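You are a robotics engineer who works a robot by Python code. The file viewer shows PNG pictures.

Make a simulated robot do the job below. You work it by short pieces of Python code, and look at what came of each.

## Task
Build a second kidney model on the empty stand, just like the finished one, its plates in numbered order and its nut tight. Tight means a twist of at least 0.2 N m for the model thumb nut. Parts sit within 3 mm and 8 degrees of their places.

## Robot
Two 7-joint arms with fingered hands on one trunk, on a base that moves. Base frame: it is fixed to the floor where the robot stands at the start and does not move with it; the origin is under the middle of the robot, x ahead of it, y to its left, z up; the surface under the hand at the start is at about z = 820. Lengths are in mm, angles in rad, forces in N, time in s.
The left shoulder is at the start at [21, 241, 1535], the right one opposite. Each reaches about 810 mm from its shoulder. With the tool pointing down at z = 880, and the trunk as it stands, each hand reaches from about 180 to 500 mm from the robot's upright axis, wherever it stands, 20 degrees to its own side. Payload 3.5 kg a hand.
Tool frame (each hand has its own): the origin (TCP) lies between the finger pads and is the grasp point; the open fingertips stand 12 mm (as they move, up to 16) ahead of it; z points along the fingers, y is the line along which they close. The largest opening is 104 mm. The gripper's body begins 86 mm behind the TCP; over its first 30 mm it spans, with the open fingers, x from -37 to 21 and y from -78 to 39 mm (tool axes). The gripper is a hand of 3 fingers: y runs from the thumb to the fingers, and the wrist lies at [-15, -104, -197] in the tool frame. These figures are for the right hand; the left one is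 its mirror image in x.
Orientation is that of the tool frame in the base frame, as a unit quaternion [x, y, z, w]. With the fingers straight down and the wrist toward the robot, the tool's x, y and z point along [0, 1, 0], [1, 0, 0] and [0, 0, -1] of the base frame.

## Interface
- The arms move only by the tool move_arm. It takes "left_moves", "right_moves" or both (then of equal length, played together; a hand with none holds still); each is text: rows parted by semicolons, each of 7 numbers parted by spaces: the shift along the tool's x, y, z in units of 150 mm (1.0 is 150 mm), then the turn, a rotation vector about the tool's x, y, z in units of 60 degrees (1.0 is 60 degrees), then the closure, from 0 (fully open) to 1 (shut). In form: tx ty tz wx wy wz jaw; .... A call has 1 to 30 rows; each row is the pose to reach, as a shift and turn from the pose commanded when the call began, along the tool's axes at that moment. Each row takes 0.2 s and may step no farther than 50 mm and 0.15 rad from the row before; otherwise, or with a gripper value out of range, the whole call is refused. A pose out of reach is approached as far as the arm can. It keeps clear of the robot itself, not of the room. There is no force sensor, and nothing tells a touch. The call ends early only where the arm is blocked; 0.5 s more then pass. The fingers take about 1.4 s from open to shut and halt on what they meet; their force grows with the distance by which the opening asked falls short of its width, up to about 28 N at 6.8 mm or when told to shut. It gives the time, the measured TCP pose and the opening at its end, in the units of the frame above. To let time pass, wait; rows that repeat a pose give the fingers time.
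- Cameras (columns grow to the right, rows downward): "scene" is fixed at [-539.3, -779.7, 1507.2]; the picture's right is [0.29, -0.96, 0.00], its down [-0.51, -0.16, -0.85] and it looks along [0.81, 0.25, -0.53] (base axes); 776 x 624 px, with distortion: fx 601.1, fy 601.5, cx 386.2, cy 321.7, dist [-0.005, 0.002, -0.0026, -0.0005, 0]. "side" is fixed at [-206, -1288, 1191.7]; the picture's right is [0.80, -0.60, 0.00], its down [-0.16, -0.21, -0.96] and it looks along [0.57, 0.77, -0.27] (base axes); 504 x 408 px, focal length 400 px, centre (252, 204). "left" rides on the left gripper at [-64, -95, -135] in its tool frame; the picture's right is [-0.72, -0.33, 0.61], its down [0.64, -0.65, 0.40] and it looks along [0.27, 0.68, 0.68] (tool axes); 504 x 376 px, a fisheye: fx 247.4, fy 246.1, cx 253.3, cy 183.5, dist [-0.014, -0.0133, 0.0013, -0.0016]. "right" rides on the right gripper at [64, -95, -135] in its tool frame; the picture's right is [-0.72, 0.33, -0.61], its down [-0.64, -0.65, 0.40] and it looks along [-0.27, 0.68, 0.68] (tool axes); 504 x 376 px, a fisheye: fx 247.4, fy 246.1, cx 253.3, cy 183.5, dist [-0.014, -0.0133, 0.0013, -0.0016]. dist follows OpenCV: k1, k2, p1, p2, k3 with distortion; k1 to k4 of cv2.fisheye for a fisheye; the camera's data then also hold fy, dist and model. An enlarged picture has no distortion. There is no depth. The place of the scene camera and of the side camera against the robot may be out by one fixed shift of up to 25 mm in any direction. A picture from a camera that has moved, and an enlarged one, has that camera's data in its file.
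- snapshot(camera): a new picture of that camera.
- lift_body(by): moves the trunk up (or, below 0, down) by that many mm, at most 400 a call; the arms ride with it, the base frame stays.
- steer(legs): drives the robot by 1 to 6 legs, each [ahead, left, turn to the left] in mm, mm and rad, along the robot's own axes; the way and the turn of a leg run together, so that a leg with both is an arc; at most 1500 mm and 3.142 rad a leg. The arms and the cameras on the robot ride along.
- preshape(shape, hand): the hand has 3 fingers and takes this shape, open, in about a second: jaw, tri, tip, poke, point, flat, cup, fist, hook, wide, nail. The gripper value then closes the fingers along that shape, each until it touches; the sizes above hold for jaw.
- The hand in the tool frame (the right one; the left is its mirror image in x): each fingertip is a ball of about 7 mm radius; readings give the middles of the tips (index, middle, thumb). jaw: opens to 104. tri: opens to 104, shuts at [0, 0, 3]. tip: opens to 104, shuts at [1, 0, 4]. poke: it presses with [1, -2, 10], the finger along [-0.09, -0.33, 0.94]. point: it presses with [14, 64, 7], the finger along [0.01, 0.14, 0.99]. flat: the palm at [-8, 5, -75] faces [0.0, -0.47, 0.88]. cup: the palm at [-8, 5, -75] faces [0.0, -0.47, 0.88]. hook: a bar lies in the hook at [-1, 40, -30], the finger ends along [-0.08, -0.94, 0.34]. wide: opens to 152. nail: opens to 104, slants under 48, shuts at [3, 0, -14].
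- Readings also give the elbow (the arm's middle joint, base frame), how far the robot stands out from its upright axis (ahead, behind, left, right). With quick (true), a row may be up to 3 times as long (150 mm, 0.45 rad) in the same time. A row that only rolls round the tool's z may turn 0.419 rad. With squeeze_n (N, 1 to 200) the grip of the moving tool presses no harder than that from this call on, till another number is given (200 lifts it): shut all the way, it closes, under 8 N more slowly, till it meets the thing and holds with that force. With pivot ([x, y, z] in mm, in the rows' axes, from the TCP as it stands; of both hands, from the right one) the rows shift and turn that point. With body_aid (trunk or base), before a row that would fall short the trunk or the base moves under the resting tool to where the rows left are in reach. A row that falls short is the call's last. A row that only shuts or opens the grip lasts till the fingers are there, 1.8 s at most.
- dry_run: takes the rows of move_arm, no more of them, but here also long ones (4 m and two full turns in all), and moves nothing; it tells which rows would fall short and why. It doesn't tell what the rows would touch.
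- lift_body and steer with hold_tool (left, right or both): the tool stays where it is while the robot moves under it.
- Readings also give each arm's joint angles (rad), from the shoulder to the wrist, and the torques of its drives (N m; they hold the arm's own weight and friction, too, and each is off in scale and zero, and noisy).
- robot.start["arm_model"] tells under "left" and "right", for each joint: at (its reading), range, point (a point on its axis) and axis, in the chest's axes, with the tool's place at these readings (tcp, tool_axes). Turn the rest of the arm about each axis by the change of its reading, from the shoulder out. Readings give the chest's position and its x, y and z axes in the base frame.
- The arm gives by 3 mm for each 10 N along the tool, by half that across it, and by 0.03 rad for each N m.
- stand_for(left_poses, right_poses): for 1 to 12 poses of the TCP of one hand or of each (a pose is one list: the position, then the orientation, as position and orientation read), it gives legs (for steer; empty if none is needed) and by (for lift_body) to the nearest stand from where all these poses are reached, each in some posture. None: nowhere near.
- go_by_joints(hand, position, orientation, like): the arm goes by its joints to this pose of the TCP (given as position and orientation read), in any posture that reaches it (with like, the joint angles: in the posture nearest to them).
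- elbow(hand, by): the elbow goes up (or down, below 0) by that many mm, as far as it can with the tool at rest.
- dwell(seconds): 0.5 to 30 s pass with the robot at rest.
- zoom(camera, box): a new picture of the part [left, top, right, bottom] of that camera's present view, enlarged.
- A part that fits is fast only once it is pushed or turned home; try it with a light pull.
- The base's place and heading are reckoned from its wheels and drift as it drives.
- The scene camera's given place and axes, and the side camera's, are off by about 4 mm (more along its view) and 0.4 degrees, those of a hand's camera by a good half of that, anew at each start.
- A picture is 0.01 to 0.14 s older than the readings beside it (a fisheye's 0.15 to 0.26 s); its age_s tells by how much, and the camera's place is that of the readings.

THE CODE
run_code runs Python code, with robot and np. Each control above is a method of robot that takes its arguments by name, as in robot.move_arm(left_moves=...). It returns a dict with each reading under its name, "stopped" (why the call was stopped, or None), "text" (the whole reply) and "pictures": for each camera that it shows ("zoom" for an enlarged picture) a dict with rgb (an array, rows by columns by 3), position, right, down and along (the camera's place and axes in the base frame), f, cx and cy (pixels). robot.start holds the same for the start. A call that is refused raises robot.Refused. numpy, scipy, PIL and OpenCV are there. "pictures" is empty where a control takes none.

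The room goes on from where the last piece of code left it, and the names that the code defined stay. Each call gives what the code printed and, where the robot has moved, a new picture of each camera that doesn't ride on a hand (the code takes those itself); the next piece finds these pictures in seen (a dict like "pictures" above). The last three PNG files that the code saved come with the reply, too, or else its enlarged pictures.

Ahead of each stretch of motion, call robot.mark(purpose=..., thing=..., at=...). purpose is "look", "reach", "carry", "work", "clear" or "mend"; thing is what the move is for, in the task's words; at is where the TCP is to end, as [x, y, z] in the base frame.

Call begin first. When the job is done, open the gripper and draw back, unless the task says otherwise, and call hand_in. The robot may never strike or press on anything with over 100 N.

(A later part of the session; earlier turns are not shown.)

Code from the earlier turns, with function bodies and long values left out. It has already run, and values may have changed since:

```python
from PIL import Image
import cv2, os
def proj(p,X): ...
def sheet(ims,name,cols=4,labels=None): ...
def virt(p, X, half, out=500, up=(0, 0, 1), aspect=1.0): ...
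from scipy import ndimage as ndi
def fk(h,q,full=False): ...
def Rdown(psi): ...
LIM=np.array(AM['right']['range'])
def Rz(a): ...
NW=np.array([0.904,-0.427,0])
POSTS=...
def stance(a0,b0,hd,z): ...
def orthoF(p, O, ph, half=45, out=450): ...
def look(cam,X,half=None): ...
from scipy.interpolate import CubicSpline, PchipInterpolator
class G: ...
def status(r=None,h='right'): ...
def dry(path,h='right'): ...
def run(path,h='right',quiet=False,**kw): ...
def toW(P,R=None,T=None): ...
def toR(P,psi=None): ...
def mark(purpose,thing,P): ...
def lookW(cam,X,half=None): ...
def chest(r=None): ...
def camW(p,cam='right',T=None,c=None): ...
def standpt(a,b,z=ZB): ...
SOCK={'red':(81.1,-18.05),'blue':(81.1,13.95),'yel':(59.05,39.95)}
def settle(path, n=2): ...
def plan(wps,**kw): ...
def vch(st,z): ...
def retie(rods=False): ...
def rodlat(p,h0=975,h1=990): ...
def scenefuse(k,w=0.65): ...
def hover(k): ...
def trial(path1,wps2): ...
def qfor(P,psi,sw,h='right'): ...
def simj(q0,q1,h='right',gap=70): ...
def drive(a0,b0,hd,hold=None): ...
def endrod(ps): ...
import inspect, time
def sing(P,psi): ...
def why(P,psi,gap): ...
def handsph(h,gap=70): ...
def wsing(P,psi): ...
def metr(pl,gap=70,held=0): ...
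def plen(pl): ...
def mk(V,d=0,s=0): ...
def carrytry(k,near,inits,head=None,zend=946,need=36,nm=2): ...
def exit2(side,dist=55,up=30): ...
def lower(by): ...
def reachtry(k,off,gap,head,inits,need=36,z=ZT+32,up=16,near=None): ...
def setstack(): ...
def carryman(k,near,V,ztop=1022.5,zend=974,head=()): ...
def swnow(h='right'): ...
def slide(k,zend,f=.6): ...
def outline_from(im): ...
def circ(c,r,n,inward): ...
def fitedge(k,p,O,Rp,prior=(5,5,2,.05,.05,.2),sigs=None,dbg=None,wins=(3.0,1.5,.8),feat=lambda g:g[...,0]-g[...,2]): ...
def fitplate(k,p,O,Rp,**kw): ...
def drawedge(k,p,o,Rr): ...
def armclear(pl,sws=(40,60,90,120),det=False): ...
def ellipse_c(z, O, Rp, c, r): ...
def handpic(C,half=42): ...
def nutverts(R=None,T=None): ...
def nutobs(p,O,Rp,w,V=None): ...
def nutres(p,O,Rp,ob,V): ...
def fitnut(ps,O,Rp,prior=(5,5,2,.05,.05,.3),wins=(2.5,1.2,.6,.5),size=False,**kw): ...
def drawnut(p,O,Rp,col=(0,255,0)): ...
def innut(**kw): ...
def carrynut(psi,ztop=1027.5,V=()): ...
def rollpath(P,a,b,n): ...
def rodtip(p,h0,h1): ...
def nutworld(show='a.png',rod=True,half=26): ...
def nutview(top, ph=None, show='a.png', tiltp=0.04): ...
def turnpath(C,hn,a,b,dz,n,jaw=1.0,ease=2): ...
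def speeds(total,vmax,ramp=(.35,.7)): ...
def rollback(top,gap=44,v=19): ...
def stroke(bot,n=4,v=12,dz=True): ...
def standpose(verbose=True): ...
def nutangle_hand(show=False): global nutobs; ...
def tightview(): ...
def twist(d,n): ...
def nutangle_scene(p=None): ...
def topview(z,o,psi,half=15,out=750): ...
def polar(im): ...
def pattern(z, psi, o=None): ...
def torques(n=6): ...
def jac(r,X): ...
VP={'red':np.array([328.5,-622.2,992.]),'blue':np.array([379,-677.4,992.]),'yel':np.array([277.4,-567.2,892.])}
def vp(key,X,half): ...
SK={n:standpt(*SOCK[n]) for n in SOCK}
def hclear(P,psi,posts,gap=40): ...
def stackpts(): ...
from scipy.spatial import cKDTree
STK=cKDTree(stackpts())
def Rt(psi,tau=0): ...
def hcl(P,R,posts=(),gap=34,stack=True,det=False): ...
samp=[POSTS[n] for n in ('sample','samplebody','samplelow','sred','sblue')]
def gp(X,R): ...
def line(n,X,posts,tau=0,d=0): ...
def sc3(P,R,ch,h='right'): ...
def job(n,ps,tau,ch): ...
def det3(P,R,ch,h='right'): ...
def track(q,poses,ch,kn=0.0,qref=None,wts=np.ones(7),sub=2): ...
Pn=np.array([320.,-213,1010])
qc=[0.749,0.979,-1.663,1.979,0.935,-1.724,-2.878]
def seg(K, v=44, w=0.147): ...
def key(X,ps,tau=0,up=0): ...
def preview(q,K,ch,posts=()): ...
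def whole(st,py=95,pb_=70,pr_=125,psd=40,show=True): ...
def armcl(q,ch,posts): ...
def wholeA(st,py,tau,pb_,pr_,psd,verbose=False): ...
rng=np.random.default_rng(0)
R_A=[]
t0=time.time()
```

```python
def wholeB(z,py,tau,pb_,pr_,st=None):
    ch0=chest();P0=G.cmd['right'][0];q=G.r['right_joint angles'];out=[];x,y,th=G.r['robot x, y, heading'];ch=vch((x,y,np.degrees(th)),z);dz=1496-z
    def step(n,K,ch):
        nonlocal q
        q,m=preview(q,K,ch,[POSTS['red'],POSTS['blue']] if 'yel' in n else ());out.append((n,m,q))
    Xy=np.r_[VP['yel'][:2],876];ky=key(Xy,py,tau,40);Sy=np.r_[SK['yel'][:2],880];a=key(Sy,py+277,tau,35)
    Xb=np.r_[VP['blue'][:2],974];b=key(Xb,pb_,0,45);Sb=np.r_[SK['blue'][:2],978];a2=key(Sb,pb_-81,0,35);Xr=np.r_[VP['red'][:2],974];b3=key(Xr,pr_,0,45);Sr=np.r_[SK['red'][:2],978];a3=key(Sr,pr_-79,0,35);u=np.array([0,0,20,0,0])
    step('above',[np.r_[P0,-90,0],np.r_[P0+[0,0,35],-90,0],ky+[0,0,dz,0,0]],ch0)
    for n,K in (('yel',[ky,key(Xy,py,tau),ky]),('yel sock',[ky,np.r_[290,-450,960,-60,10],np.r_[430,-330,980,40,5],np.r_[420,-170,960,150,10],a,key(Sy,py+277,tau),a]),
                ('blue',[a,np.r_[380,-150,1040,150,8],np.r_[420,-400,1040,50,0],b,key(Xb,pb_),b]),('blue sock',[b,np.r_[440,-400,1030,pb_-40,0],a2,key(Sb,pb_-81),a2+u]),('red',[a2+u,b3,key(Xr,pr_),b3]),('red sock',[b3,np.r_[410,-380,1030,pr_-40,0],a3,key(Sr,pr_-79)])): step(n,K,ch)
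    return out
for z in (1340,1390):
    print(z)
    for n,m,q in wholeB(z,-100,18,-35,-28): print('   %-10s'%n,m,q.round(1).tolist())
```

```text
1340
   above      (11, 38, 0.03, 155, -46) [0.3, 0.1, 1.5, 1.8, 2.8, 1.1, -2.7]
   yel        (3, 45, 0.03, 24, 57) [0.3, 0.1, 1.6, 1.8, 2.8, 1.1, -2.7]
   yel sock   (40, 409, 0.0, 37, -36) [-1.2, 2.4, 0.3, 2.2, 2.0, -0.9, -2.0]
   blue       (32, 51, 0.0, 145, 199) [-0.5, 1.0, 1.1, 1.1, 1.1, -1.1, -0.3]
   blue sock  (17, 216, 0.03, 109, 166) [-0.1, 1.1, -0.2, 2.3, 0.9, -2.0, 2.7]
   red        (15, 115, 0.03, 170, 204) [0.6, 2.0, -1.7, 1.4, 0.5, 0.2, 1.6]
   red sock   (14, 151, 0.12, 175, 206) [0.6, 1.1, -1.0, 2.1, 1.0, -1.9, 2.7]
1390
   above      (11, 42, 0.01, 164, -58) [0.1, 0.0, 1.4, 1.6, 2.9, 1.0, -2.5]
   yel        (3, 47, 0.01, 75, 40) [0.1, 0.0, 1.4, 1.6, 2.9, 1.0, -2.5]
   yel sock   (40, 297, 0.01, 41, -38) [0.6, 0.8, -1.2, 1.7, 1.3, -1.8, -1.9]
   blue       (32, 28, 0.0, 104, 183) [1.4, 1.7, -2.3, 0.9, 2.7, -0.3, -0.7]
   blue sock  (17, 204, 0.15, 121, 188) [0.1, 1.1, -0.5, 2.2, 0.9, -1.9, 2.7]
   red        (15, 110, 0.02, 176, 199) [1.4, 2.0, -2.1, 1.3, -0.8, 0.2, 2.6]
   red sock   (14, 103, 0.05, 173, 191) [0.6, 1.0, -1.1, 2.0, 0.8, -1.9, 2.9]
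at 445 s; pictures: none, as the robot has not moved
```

```python
def wholeA(st,py,tau,pb_,pr_,psd,kn=.015,wy=(215,-380,930)):
    global KN
    ch0=chest();P0=G.cmd['right'][0];out=[];rack=[POSTS['red'],POSTS['blue']];Pu=P0+[45,-35,60]
    q=track(qc,[(Pn+(Pu-Pn)*f,Rdown(242+(psd-242)*f)) for f in np.linspace(0,1,14)[1:]],ch0,.015)[-1][0]   # usual branch at the turned pose
    x,y,th=G.r['robot x, y, heading'];s=stance(*st);U=Rz(np.radians(s[2])-th);Pd=U@(Pu-[x,y,0])+toR([s[0],s[1],0])*[1,1,0];pd=psd+s[2]-np.degrees(th);dz=1496-st[3]
    ch1=vch(s,1496);ch=vch(s,st[3]);Xy=np.r_[VP['yel'][:2],876];ky=key(Xy,py,tau,40);Sy=np.r_[SK['yel'][:2],880];a=key(Sy,py-83,tau,35)
    Xb=np.r_[VP['blue'][:2],974];b=key(Xb,pb_,0,45);Sb=np.r_[SK['blue'][:2],978];a2=key(Sb,pb_-81,0,35);Xr=np.r_[VP['red'][:2],974];b3=key(Xr,pr_,0,45);Sr=np.r_[SK['red'][:2],978];a3=key(Sr,pr_-79,0,35);u=np.array([0,0,20,0,0])
    for n,K,c in (('above',[np.r_[Pd,pd,0],ky+[0,0,dz,0,0]],ch1),('yel',[ky,key(Xy,py,tau),ky],ch),('yel sock',[ky,np.r_[wy,py-35,tau],np.r_[235,-170,935,py-70,tau],a,key(Sy,py-83,tau),a],ch),
                  ('blue',[a,np.r_[310,-140,1040,py-78,tau/2],b,key(Xb,pb_),b],ch),('blue sock',[b,np.r_[440,-400,1030,pb_-40,0],a2,key(Sb,pb_-81),a2+u],ch),('red',[a2+u,b3,key(Xr,pr_),b3],ch),('red sock',[b3,np.r_[410,-380,1030,pr_-40,0],a3,key(Sr,pr_-79)],ch)):
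        q,m=preview(q,K,c,rack if 'yel' in n else ());out.append((n,m,q))
        if m[1]>1: return -99,out
    return min(min(m[2]*150+10,m[4]) for n,m,q in out),out
rng=np.random.default_rng(1);R_A=[];t0=time.time()
while time.time()-t0<100:
    par=((int(rng.uniform(-90,20)),int(rng.uniform(-330,-150)),int(rng.uniform(5,45)),int(rng.uniform(1280,1420))),int(rng.uniform(92,108)),-18,int(rng.uniform(45,100)),int(rng.uniform(118,130)),int(rng.uniform(60,110)))
    s,out=wholeA(*par);R_A.append((s,par,out))
print(len(R_A),sum(r[0]>-99 for r in R_A))
for s,par,out in sorted(R_A,key=lambda r:-r[0])[:10]: print(round(s),par,[(float(m[2]),m[4]) for n,m,q in out])
for n,m,q in sorted(R_A,key=lambda r:-r[0])[0][2]: print('   %-10s'%n,m,q.round(1).tolist())
```

```text
324 43
24 ((-23, -323, 22, 1348), 107, -18, 77, 126, 82) [(0.36, 242), (0.31, 238), (0.2, 24), (0.3, 34), (0.26, 45), (0.15, 69), (0.18, 103)]
13 ((-61, -275, 11, 1345), 92, -18, 55, 118, 82) [(0.59, 236), (0.63, 225), (0.21, 15), (0.26, 21), (0.13, 21), (0.02, 42), (0.07, 81)]
13 ((-38, -312, 20, 1299), 106, -18, 85, 123, 63) [(0.42, 246), (0.33, 244), (0.07, 53), (0.15, 59), (0.18, 71), (0.02, 98), (0.07, 115)]
12 ((-65, -329, 20, 1318), 102, -18, 61, 122, 96) [(0.51, 242), (0.45, 238), (0.21, 48), (0.26, 56), (0.18, 53), (0.01, 75), (0.06, 107)]
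12 ((-36, -271, 7, 1286), 106, -18, 67, 128, 72) [(0.59, 236), (0.76, 231), (0.11, 28), (0.17, 32), (0.11, 27), (0.01, 51), (0.12, 140)]
12 ((-49, -234, 5, 1298), 96, -18, 47, 120, 81) [(0.61, 233), (0.71, 231), (0.11, 24), (0.12, 30), (0.02, 13), (0.01, 33), (0.14, 141)]
12 ((-86, -301, 15, 1337), 95, -18, 65, 121, 65) [(0.51, 232), (0.6, 227), (0.26, 36), (0.31, 43), (0.24, 46), (0.01, 69), (0.15, 126)]
12 ((-42, -325, 14, 1301), 94, -18, 99, 124, 98) [(0.67, 240), (0.71, 237), (0.14, 22), (0.07, 29), (0.13, 57), (0.01, 86), (0.06, 103)]
10 ((-75, -257, 13, 1316), 104, -18, 60, 123, 109) [(0.57, 237), (0.53, 233), (0.19, 53), (0.23, 59), (0.11, 50), (0.0, 75), (0.14, 153)]
10 ((-22, -283, 9, 1284), 92, -18, 57, 124, 81) [(0.63, 242), (0.64, 240), (0.03, 11), (0.06, 17), (0.03, 16), (0.0, 39), (0.12, 123)]
   above      (3, 0, 0.36, 218, 242) [0.3, 1.5, -1.1, 1.7, 2.5, -0.6, -2.3]
   yel        (3, 0, 0.31, 69, 238) [0.3, 1.5, -1.1, 1.7, 2.6, -0.6, -2.3]
   yel sock   (15, 0, 0.2, 106, 24) [0.6, -0.1, -0.8, 1.3, -0.3, -1.4, 0.7]
   blue       (20, 0, 0.3, 78, 34) [0.1, 1.1, 0.3, 1.2, 1.6, -1.6, -1.4]
   blue sock  (17, 0, 0.26, 88, 45) [0.7, -0.1, -0.7, 1.5, -0.2, -1.7, 1.0]
   red        (21, 0, 0.15, 83, 69) [0.3, 1.1, -0.1, 1.3, 1.7, -1.9, -1.9]
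   red sock   (14, 0, 0.18, 84, 103) [0.7, 0.2, -0.6, 1.5, 0.4, -1.2, 0.2]
at 445 s; pictures: none, as the robot has not moved
```

```python
rng=np.random.default_rng(2);best=np.array([-23,-323,22,1348,105,77,124.]);sd=np.array([22,25,6,22,4,14,3]);R_B=[];t0=time.time()
def ev(x): return wholeA(tuple(x[:4]),x[4],-18,x[5],x[6],82)[0]
while time.time()-t0<75:
    x=(best+rng.normal(0,sd)).round();x[4]=min(x[4],108);x[6]=max(x[6],118);R_B.append((ev(x),x))
R_B.sort(key=lambda r:-r[0]);print(len(R_B))
for s,x in R_B[:6]: print(round(s),x.tolist(),[round(ev(x+rng.normal(0,[6,6,1.5,6,3,5,3]))) for i in range(4)])
P0=G.cmd['right'][0];Pu=P0+[45,-35,60]
pl=settle(plan([(P0+[0,0,18],-88),(P0+[8,-6,38],-70),(Pu,82)]),1);print(len(pl),dry(pl)[:150])
```

```text
146
31 [-61.0, -361.0, 27.0, 1351.0, 108.0, 87.0, 125.0] [46, 34, 30, -99]
31 [-46.0, -347.0, 25.0, 1355.0, 108.0, 71.0, 127.0] [32, 30, 24, 25]
30 [-12.0, -372.0, 23.0, 1320.0, 108.0, 88.0, 121.0] [28, 29, 32, 30]
30 [-14.0, -348.0, 23.0, 1324.0, 108.0, 69.0, 124.0] [31, -99, 25, -99]
29 [-19.0, -358.0, 23.0, 1335.0, 107.0, 67.0, 122.0] [27, 19, 33, 28]
28 [-33.0, -320.0, 20.0, 1330.0, 104.0, 96.0, 120.0] [24, 18, 24, 30]
25 right hand would fall short: row 8, 9, 10, 11, 12, 13, 14, 15, 16, 17, 18, 19, 20, 21, 22, 23, 24, 25 (row 8: joint 5 at its end (1 is at the shoulder
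at 445 s; pictures: scene, side
```

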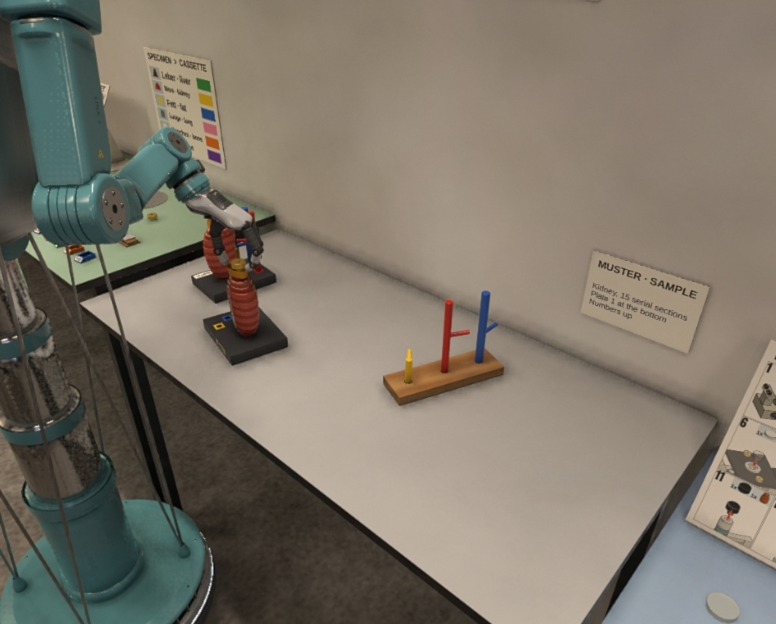

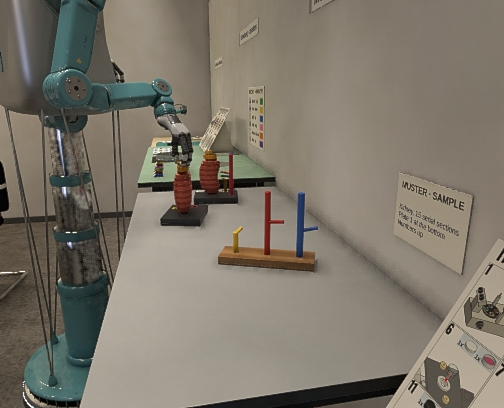

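```python
ch0=chest();Pc=np.r_[G.C,P0[2]+2];cands=[]
for mid,end in (((0,0,2,10),(40,-25,62,82)),((0,0,2,35),(40,-25,62,82)),((0,0,4,50),(30,-20,62,85)),((0,0,14,20),(30,0,62,85))):
    pl=settle(plan([(Pc,-80),(Pc+mid[:3],mid[3]),(Pc+[2,-1,mid[2]+22],mid[3]+14),(Pc+end[:3],end[3])]),1);tr=track(G.r['right_joint angles'],[x[:2] for x in pl],ch0,.015)
    print(len(pl),dry(pl)[:70].replace('\n',' '),round(max(t[1] for t in tr)),tr[-1][0].round(2).tolist(),'min |q6| %.2f'%min(abs(t[0][5]) for t in tr));cands.append(pl)
```

```text
25 every row is in reach right fingertips at the last pose, as now bent ( 0 [-1.06, 2.11, -0.22, 1.89, 0.65, 0.46, 0.21] min |q6| 0.10
25 every row is in reach right fingertips at the last pose, as now bent ( 6 [-0.1, 1.57, -0.75, 1.89, 2.26, -0.54, -1.67] min |q6| 0.02
25 every row is in reach right fingertips at the last pose, as now bent ( 0 [0.45, 1.58, -1.31, 1.91, 2.23, -0.55, -1.69] min |q6| 0.02
25 every row is in reach right fingertips at the last pose, as now bent ( 0 [0.33, 1.55, -1.17, 1.96, 2.12, -0.52, -1.55] min |q6| 0.04
at 445 s; pictures: scene, side
```

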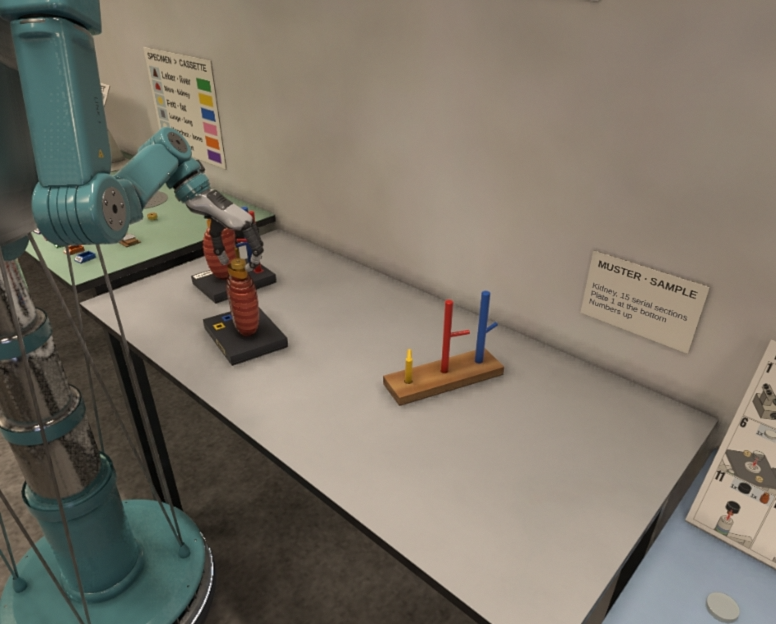

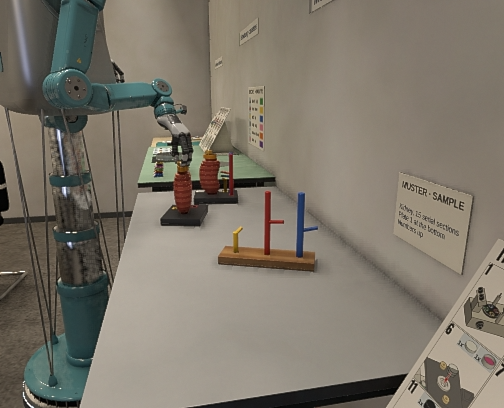

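```python
j=G.jaw['right'];a=G.psi['right'];Pc=np.r_[G.C,P0[2]+1];pl=[(Pc,Rdown(a+7),j,a+7)]+[(Pc,Rdown(y),j,y) for y in (-69,-51,-32,-13,6,25,43,57)]
c=(G.cmd['right'],G.psi['right']);G.cmd['right']=pl[-1][:2];G.psi['right']=57
pl+=settle(plan([(Pc+[1,-1,26],72),(Pc+[30,-22,62],85)],ease=1.5),1);G.cmd['right'],G.psi['right']=c
t=dry(pl);print(len(pl),t[:40]);assert t.startswith('every')
mark('clear','nut',pl[-1][0]);run(pl);print(swnow())
def seat(O0,name):
    ps=[look(c,O0-[0,0,6],h) for c,h in (('scene',22),('side',18))];best=None
    for a in (0,10,20):
        r=fitnut(ps,O0,Rz(np.radians(a)),prior=(2,2,3,.003,.003,.3),wins=(2.,1.,.6,.5))
        if best is None or r[3]>best[3]: best=r
    o,Rr,e,fr=best;print(name,o.round(2).tolist(),'%.1f'%(np.degrees(np.arctan2(Rr[1,0],Rr[0,0]))%30),round(e,3),round(fr,2))
    return [virt(ps[0],o,7,out=500)['rgb'],virt(ps[0],o-[0,0,10],24,out=500)['rgb'],virt(ps[1],o-[0,0,10],24,out=500)['rgb']],o,ps
i1,o1,p1=seat(np.r_[G.nxy,1008.8],'mine');i2,o2,p2=seat(np.array([518.1,-47.5,1008.6]),'sample');sheet(i1+i2,'a.png',3)
```

```text
15 every row is in reach
right fingertips a
t 448.8 stop None P [ 349.6 -235.  1070.7] yaw 84.96 tilt [0.33, -0.24] gap 43.2 tips [[5.7, 28.3, 3.9], [-11.7, 28.7, 4.3], [0.7, -28.5, 2.8]] 
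   q [0.089, 1.583, -0.956, 1.911, 2.258, -0.538, -1.714] elb [193.8, -426.8, 1476.7] chest [72.3, 102.7, 1495.8] base [70.5, 103.6, 0.147]
127.01246977718787
mine [323.18, -218.07, 1008.78] 21.3 0.013 0.74
sample [517.97, -47.57, 1008.58] 12.8 0.012 0.85
at 449 s; pictures: scene, side, a.png
```

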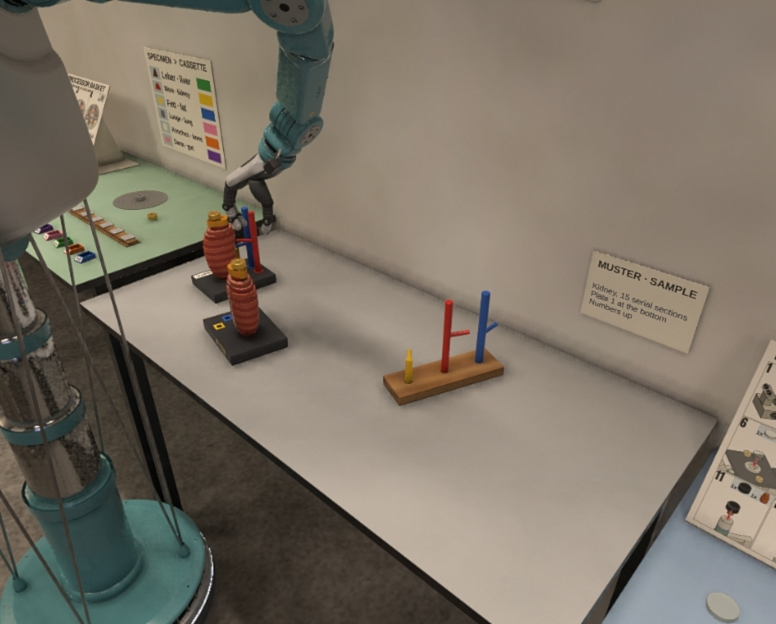

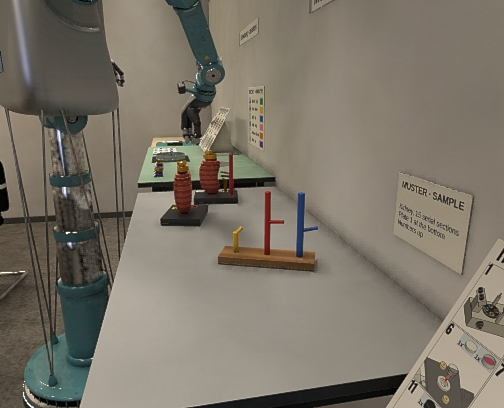

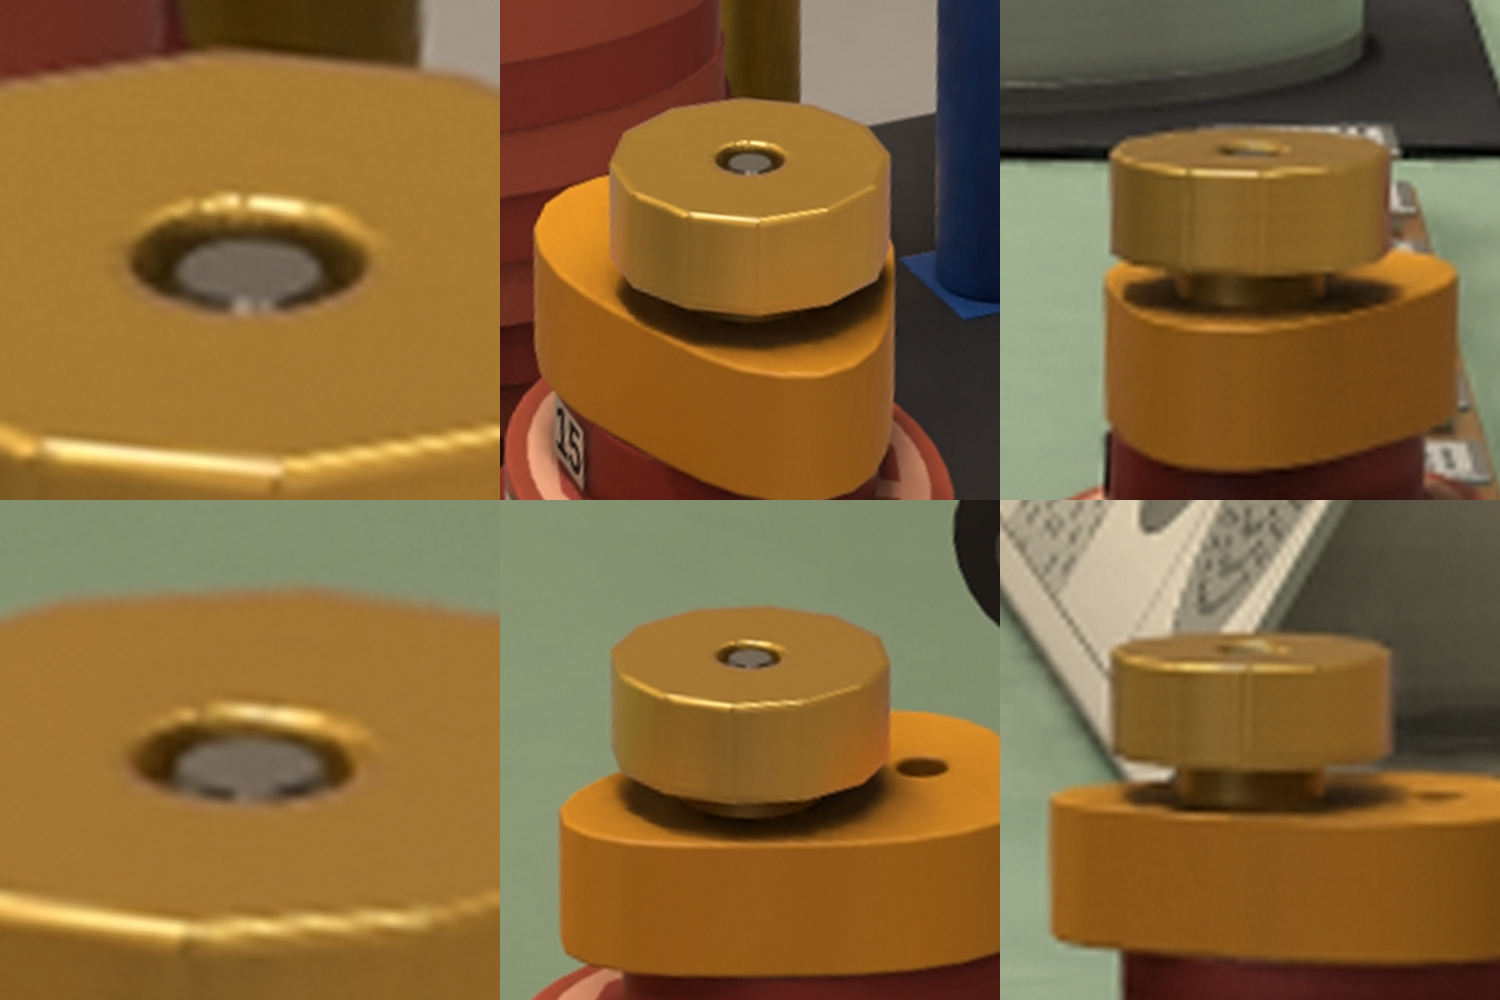

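```python
def depth(p,o,name):
    best=None
    for a in (0,10,20):
        r=fitnut(p,o,Rz(np.radians(a)),prior=(4,4,.01,.002,.002,.3),wins=(3.,2.,1.,.6,.5))
        if best is None or r[3]>best[3]: best=r
    o=best[0];v=o[:2]-p['position'][:2];az=np.arctan2(v[1],v[0]);el=np.arctan2(p['position'][2]-o[2],np.linalg.norm(v))
    im=orthoF(p,o,az-np.pi/2,half=6,out=480);g=cv2.GaussianBlur(im.astype(np.float32),(0,0),2);f=(g[...,2]/(g[...,0]+8))*(g.mean(2)>45)
    lab,n=ndi.label(f>.62);i=lab[200:330,200:280];i=np.bincount(i[i>0]).argmax();yy,xx=np.nonzero(lab==i)
    print(name,'el %.1f'%np.degrees(el),'rod far edge %.2f near %.2f, mid %.2f -> depth %.2f'%((240-yy.min())/40,(240-yy.max())/40,(240-yy.mean())/40,(yy.mean()-240)/40*np.tan(el)),'width %.2f'%(np.ptp(xx)/40),round(best[3],2))
    im=im.copy();cv2.circle(im,(240,240),156,(0,255,0),1);cv2.circle(im,(240,240),80,(0,255,255),1);return im
ims=[depth(p1[0],o1,'mine scene'),depth(p2[0],o2,'sample scene')]
for o_,n in ((o1,'mine'),(o2,'sample')):
    p=lookW('right',o_-[0,0,5],24)
    try: ims.append(depth(p,o_,n+' hand'))
    except Exception as ex: print(n,ex)
sheet(ims,'a.png',2)
```

```text
mine scene el 25.8 rod far edge 0.47 near -3.85, mid -1.50 -> depth 0.72 width 3.83 0.93
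sample scene el 21.2 rod far edge 0.62 near -3.67, mid -1.38 -> depth 0.53 width 3.75 0.9
mine hand el 59.5 rod far edge 1.90 near -2.23, mid -0.17 -> depth 0.29 width 4.10 0.57
sample need at least one array to concatenate
at 449 s; pictures: a.png
```

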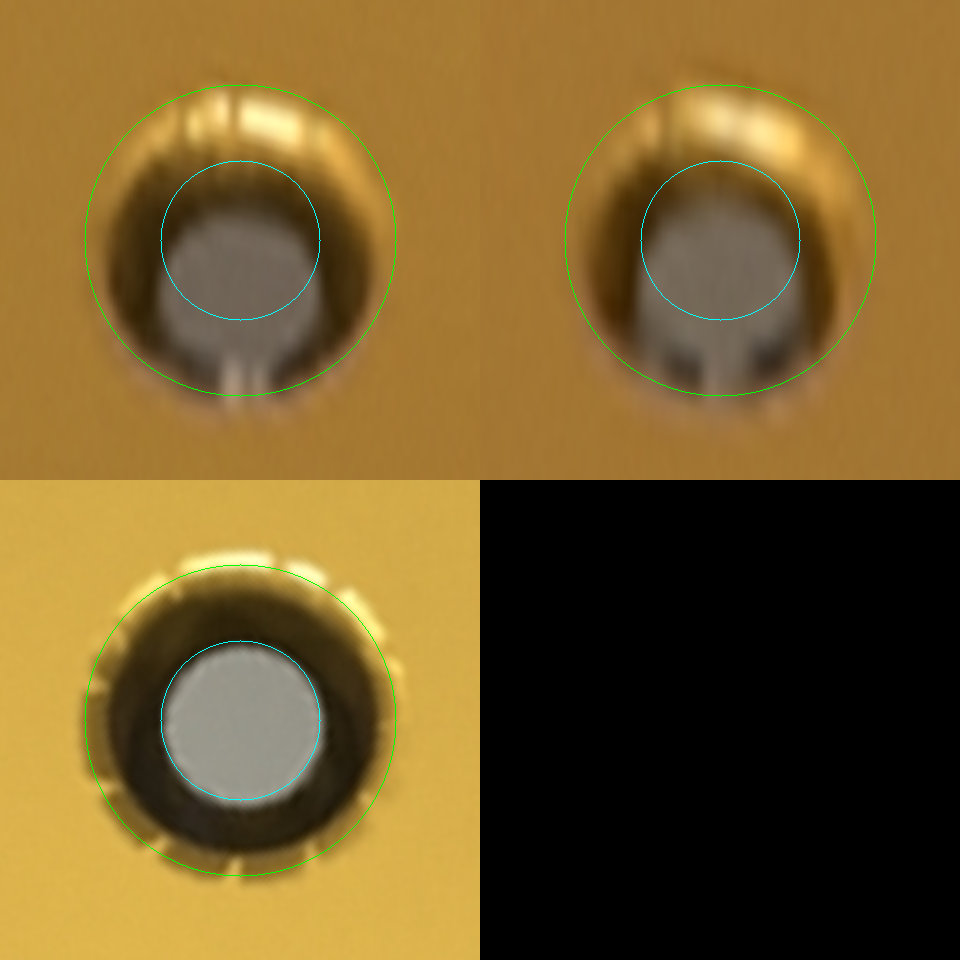

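```python
for name,o_,ph in (('mine',o1,G.phi),('sample',o2,-32.5)):
    X=np.r_[o_[:2],994.0];out=[]
    for c in ('scene','side'):
        p=look(c,X,30 if c=='scene' else 24);o,Rr,e,fr=fitedge('cap',p,X,Rz(np.radians(ph)),prior=(.15,.15,3,.002,.002,.1),wins=(2.5,1.5,.8));out.append((c,round(o[2],2),round(np.degrees(np.arctan2(Rr[1,0],Rr[0,0]))-ph,1),round(fr,2)))
    print(name,out)
# side elevations, to the same scale, each unrolled along its own axis
def elev(o_):
    X=np.r_[o_[:2],930];p=look('side',X,42);N=np.cross([0,0,1],X-p['position']);N/=np.linalg.norm(N);zz=np.arange(1015,838,-.18);ss=np.arange(50,-50,-.18)
    q=proj(p,(np.r_[o_[:2],0]+ss[None,:,None]*N+zz[:,None,None]*np.array([0,0,1.])).reshape(-1,3)).reshape(len(zz),len(ss),2).astype(np.float32);return cv2.remap(p['rgb'],q[...,0],q[...,1],cv2.INTER_CUBIC)
Image.fromarray(np.hstack([elev(o1),elev(o2)])).save('a.png')
```

```text
mine [('scene', 994.39, 1.4, 0.33), ('side', 989.59, -1.9, 0.18)]
sample [('scene', 994.04, -0.2, 0.29), ('side', 994.1, 0.7, 0.11)]
at 449 s; pictures: a.png
```

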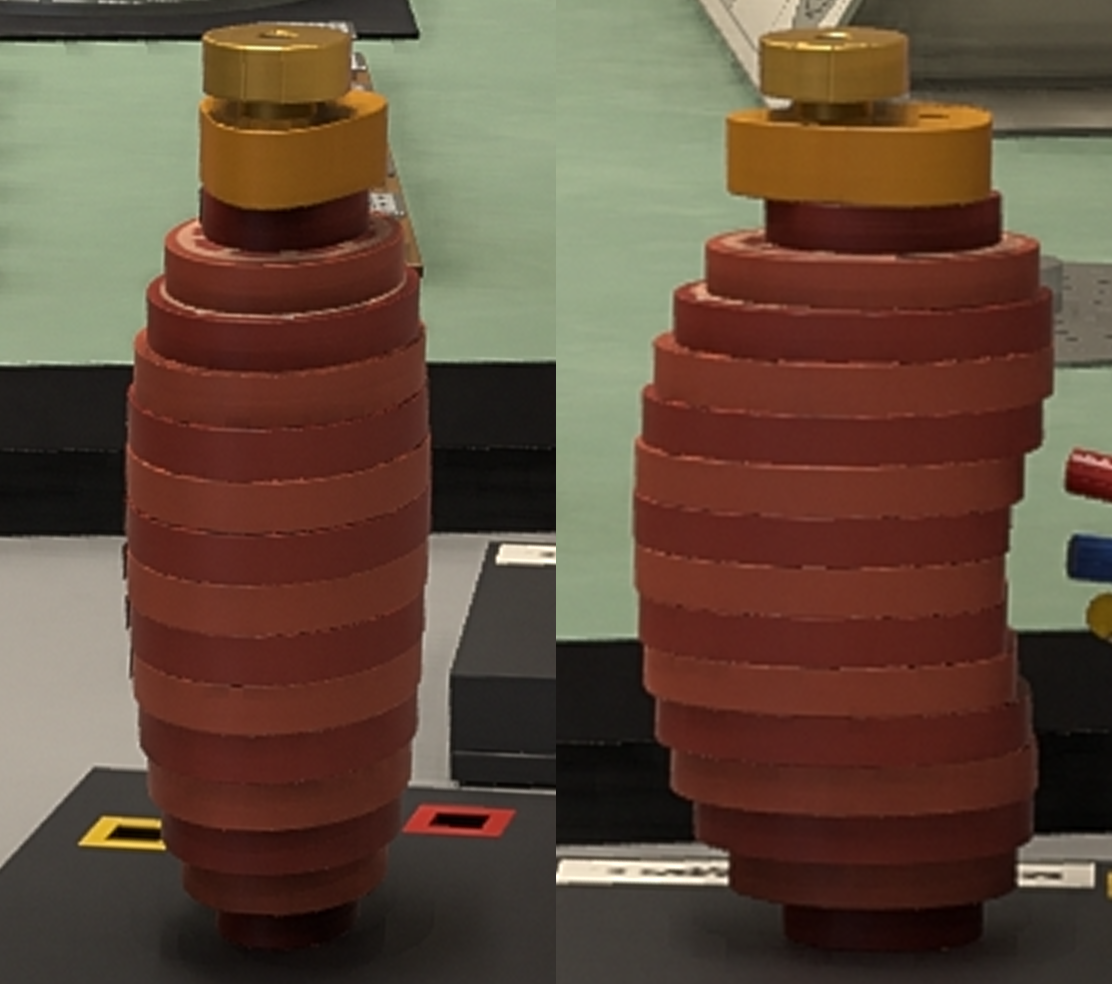

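```python
G.rod[:2]+=[.4,-.2];SK={n:standpt(*SOCK[n]) for n in SOCK};STK=cKDTree(stackpts())
print([round(wholeA((-25,-345,24,1340),106,-20,80,123,85)[0]),round(wholeA((-35,-350,25,1345),106,-20,80,123,85)[0])]);print(G.r['text'][-700:])
mark('reach','yellow vessel',toR(gp(np.r_[VP['yel'][:2],876],Rt(106,-20))))
drive(-30,-348,24.5)
p0=robot.snapshot(camera='right')['pictures']['right'];pw=camW(p0);im=cv2.resize(pw['rgb'],None,fx=2.5,fy=2.5,interpolation=cv2.INTER_CUBIC)
for n in VP:
    for z in (VP[n][2],842): u=proj(pw,np.r_[VP[n][:2],z])*2.5;cv2.circle(im,tuple(u.astype(int)),5,(0,255,0),1)
for n in SK: u=proj(pw,SK[n])*2.5;cv2.circle(im,tuple(u.astype(int)),5,(0,255,0),1)
Image.fromarray(im).save('a.png')
```

```text
[-99, -99]
]
right_position: [349.6, -235.0, 1070.7]
right_orientation: [0.044, 0.999, -0.002, 0.003]
right_finger_gap: 43.2
right_shape: jaw
right_fingertips: [[5.7, 28.3, 3.9], [-11.7, 28.7, 4.3], [0.7, -28.5, 2.8]]
right_joint angles: [0.089, 1.583, -0.956, 1.911, 2.258, -0.538, -1.714]
right_joint torques: [3.11, 10.85, 4.27, 0.95, 0.39, 0.04, -0.09]
right_elbow: [193.8, -426.8, 1476.7]
right joints allow a turn about the tool's z of: [1.571, -2.793]
trunk travel left (down, up): [-591.0, 164.0]
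robot x, y, heading: [70.5, 103.6, 0.147]
stands out: [376.0, 240.0, 609.0, 601.0]
chest position: [72.3, 102.7, 1495.8]
chest axes: [[0.9889, 0.1487, -0.0066], [-0.1487, 0.9889, 0.0], [0.0066, 0.001, 1.0]]
t 451.5 stop None P [ 192.4 -543.2 1070.1] yaw 102.17 tilt [0.46, 0.05] gap 43.2 tips [[5.7, 28.3, 3.9], [-11.7, 28.7, 4.3], [0.7, -28.5, 2.8]] 
   q [0.087, 1.585, -0.956, 1.911, 2.262, -0.538, -1.716] elb [98.7, -774.9, 1478.4] chest [-173.7, -305.4, 1495.0] base [-175.2, -304.3, 0.454]
[-354.  -317.9    0. ] cmd err (array([-1. , -1.3, -0.1]), array([ 0.1, -0.5, -0.4])) [-2.2 -2.6 -0.5] swivel 119.99999999999999
at 451 s; pictures: scene, side, a.png
```

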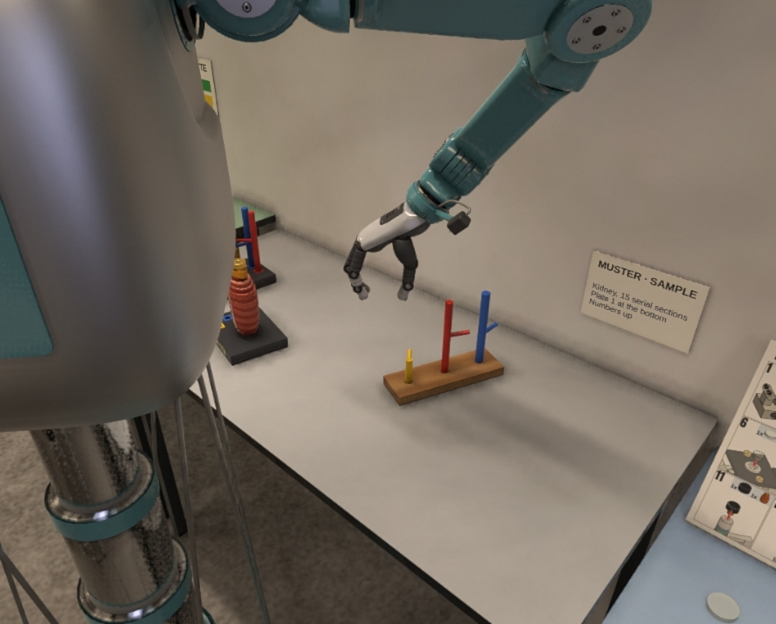

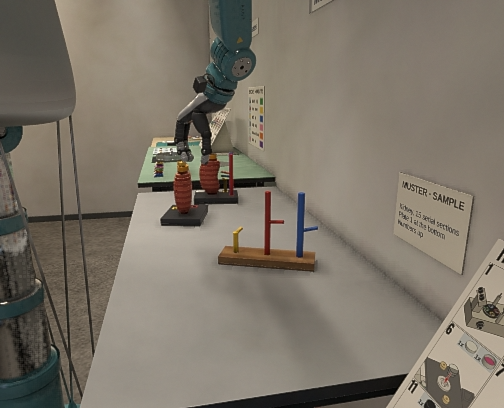

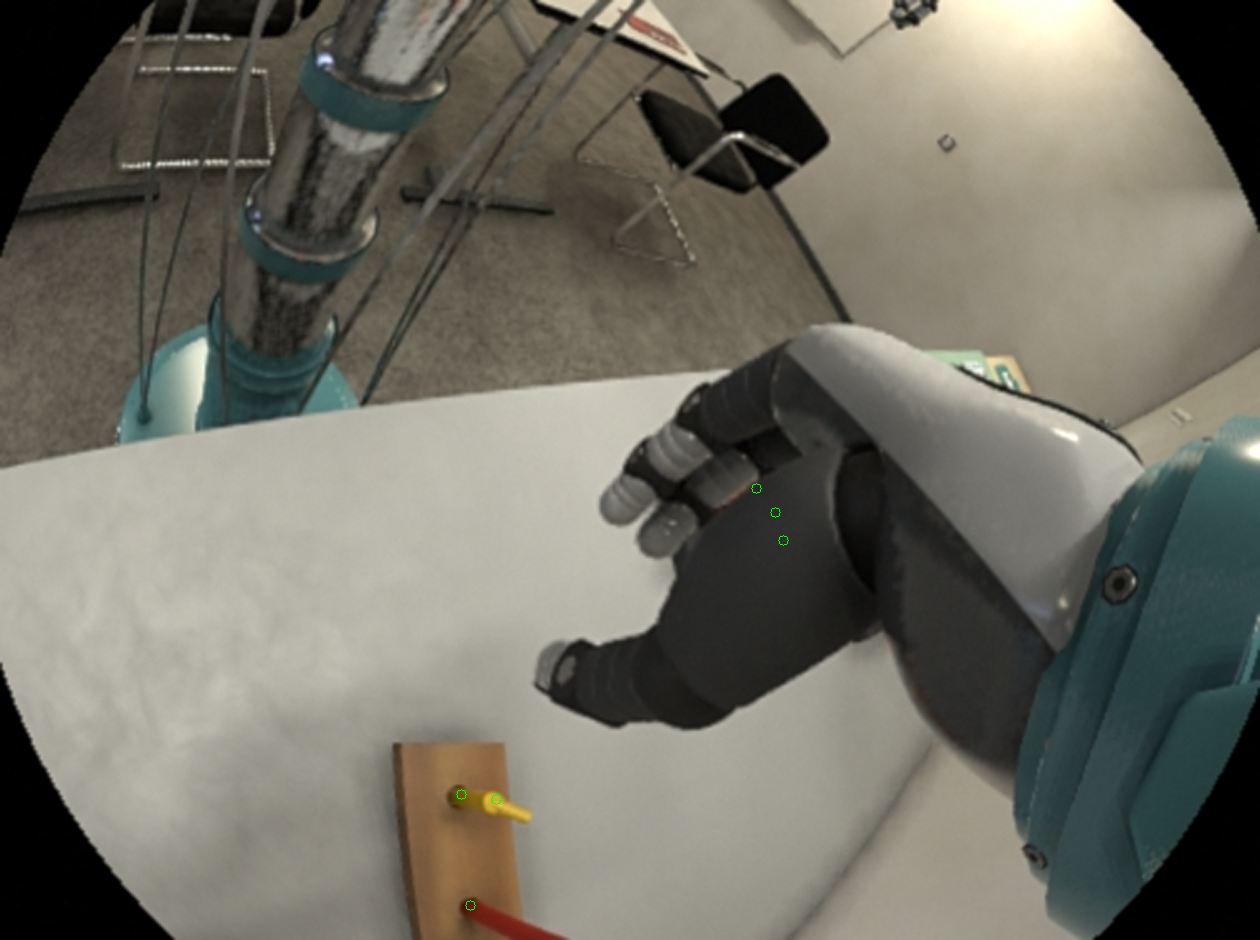

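```python
ps={c:robot.snapshot(camera=c)['pictures'][c] for c in ['scene','side','right','left']}
sheet([ps[c]['rgb'] for c in ['scene','side','right','left']],'all.png',2)
ims=[]
for n in ['yel','red','blue']:
    for cam in ['scene','side']:
        X=VP[n]*[1,1,0]+[0,0,(VP[n][2]+842)/2]
        p=look(cam,X,half=None if n=='yel' else 100 if cam=='scene' else 60)
        ims.append(virt(p,X,45 if n=='yel' else 95,420)['rgb'])
sheet(ims,'rack.png',4)
status()
```

```text
t 451.5 stop None P [ 192.4 -543.2 1070.1] yaw 102.17 tilt [0.46, 0.05] gap 43.2 tips [[5.7, 28.3, 3.9], [-11.7, 28.7, 4.3], [0.7, -28.5, 2.8]] 
   q [0.087, 1.585, -0.956, 1.911, 2.262, -0.538, -1.716] elb [98.7, -774.9, 1478.4] chest [-173.7, -305.4, 1495.0] base [-175.2, -304.3, 0.454]
at 451 s; pictures: all.png, rack.png
```

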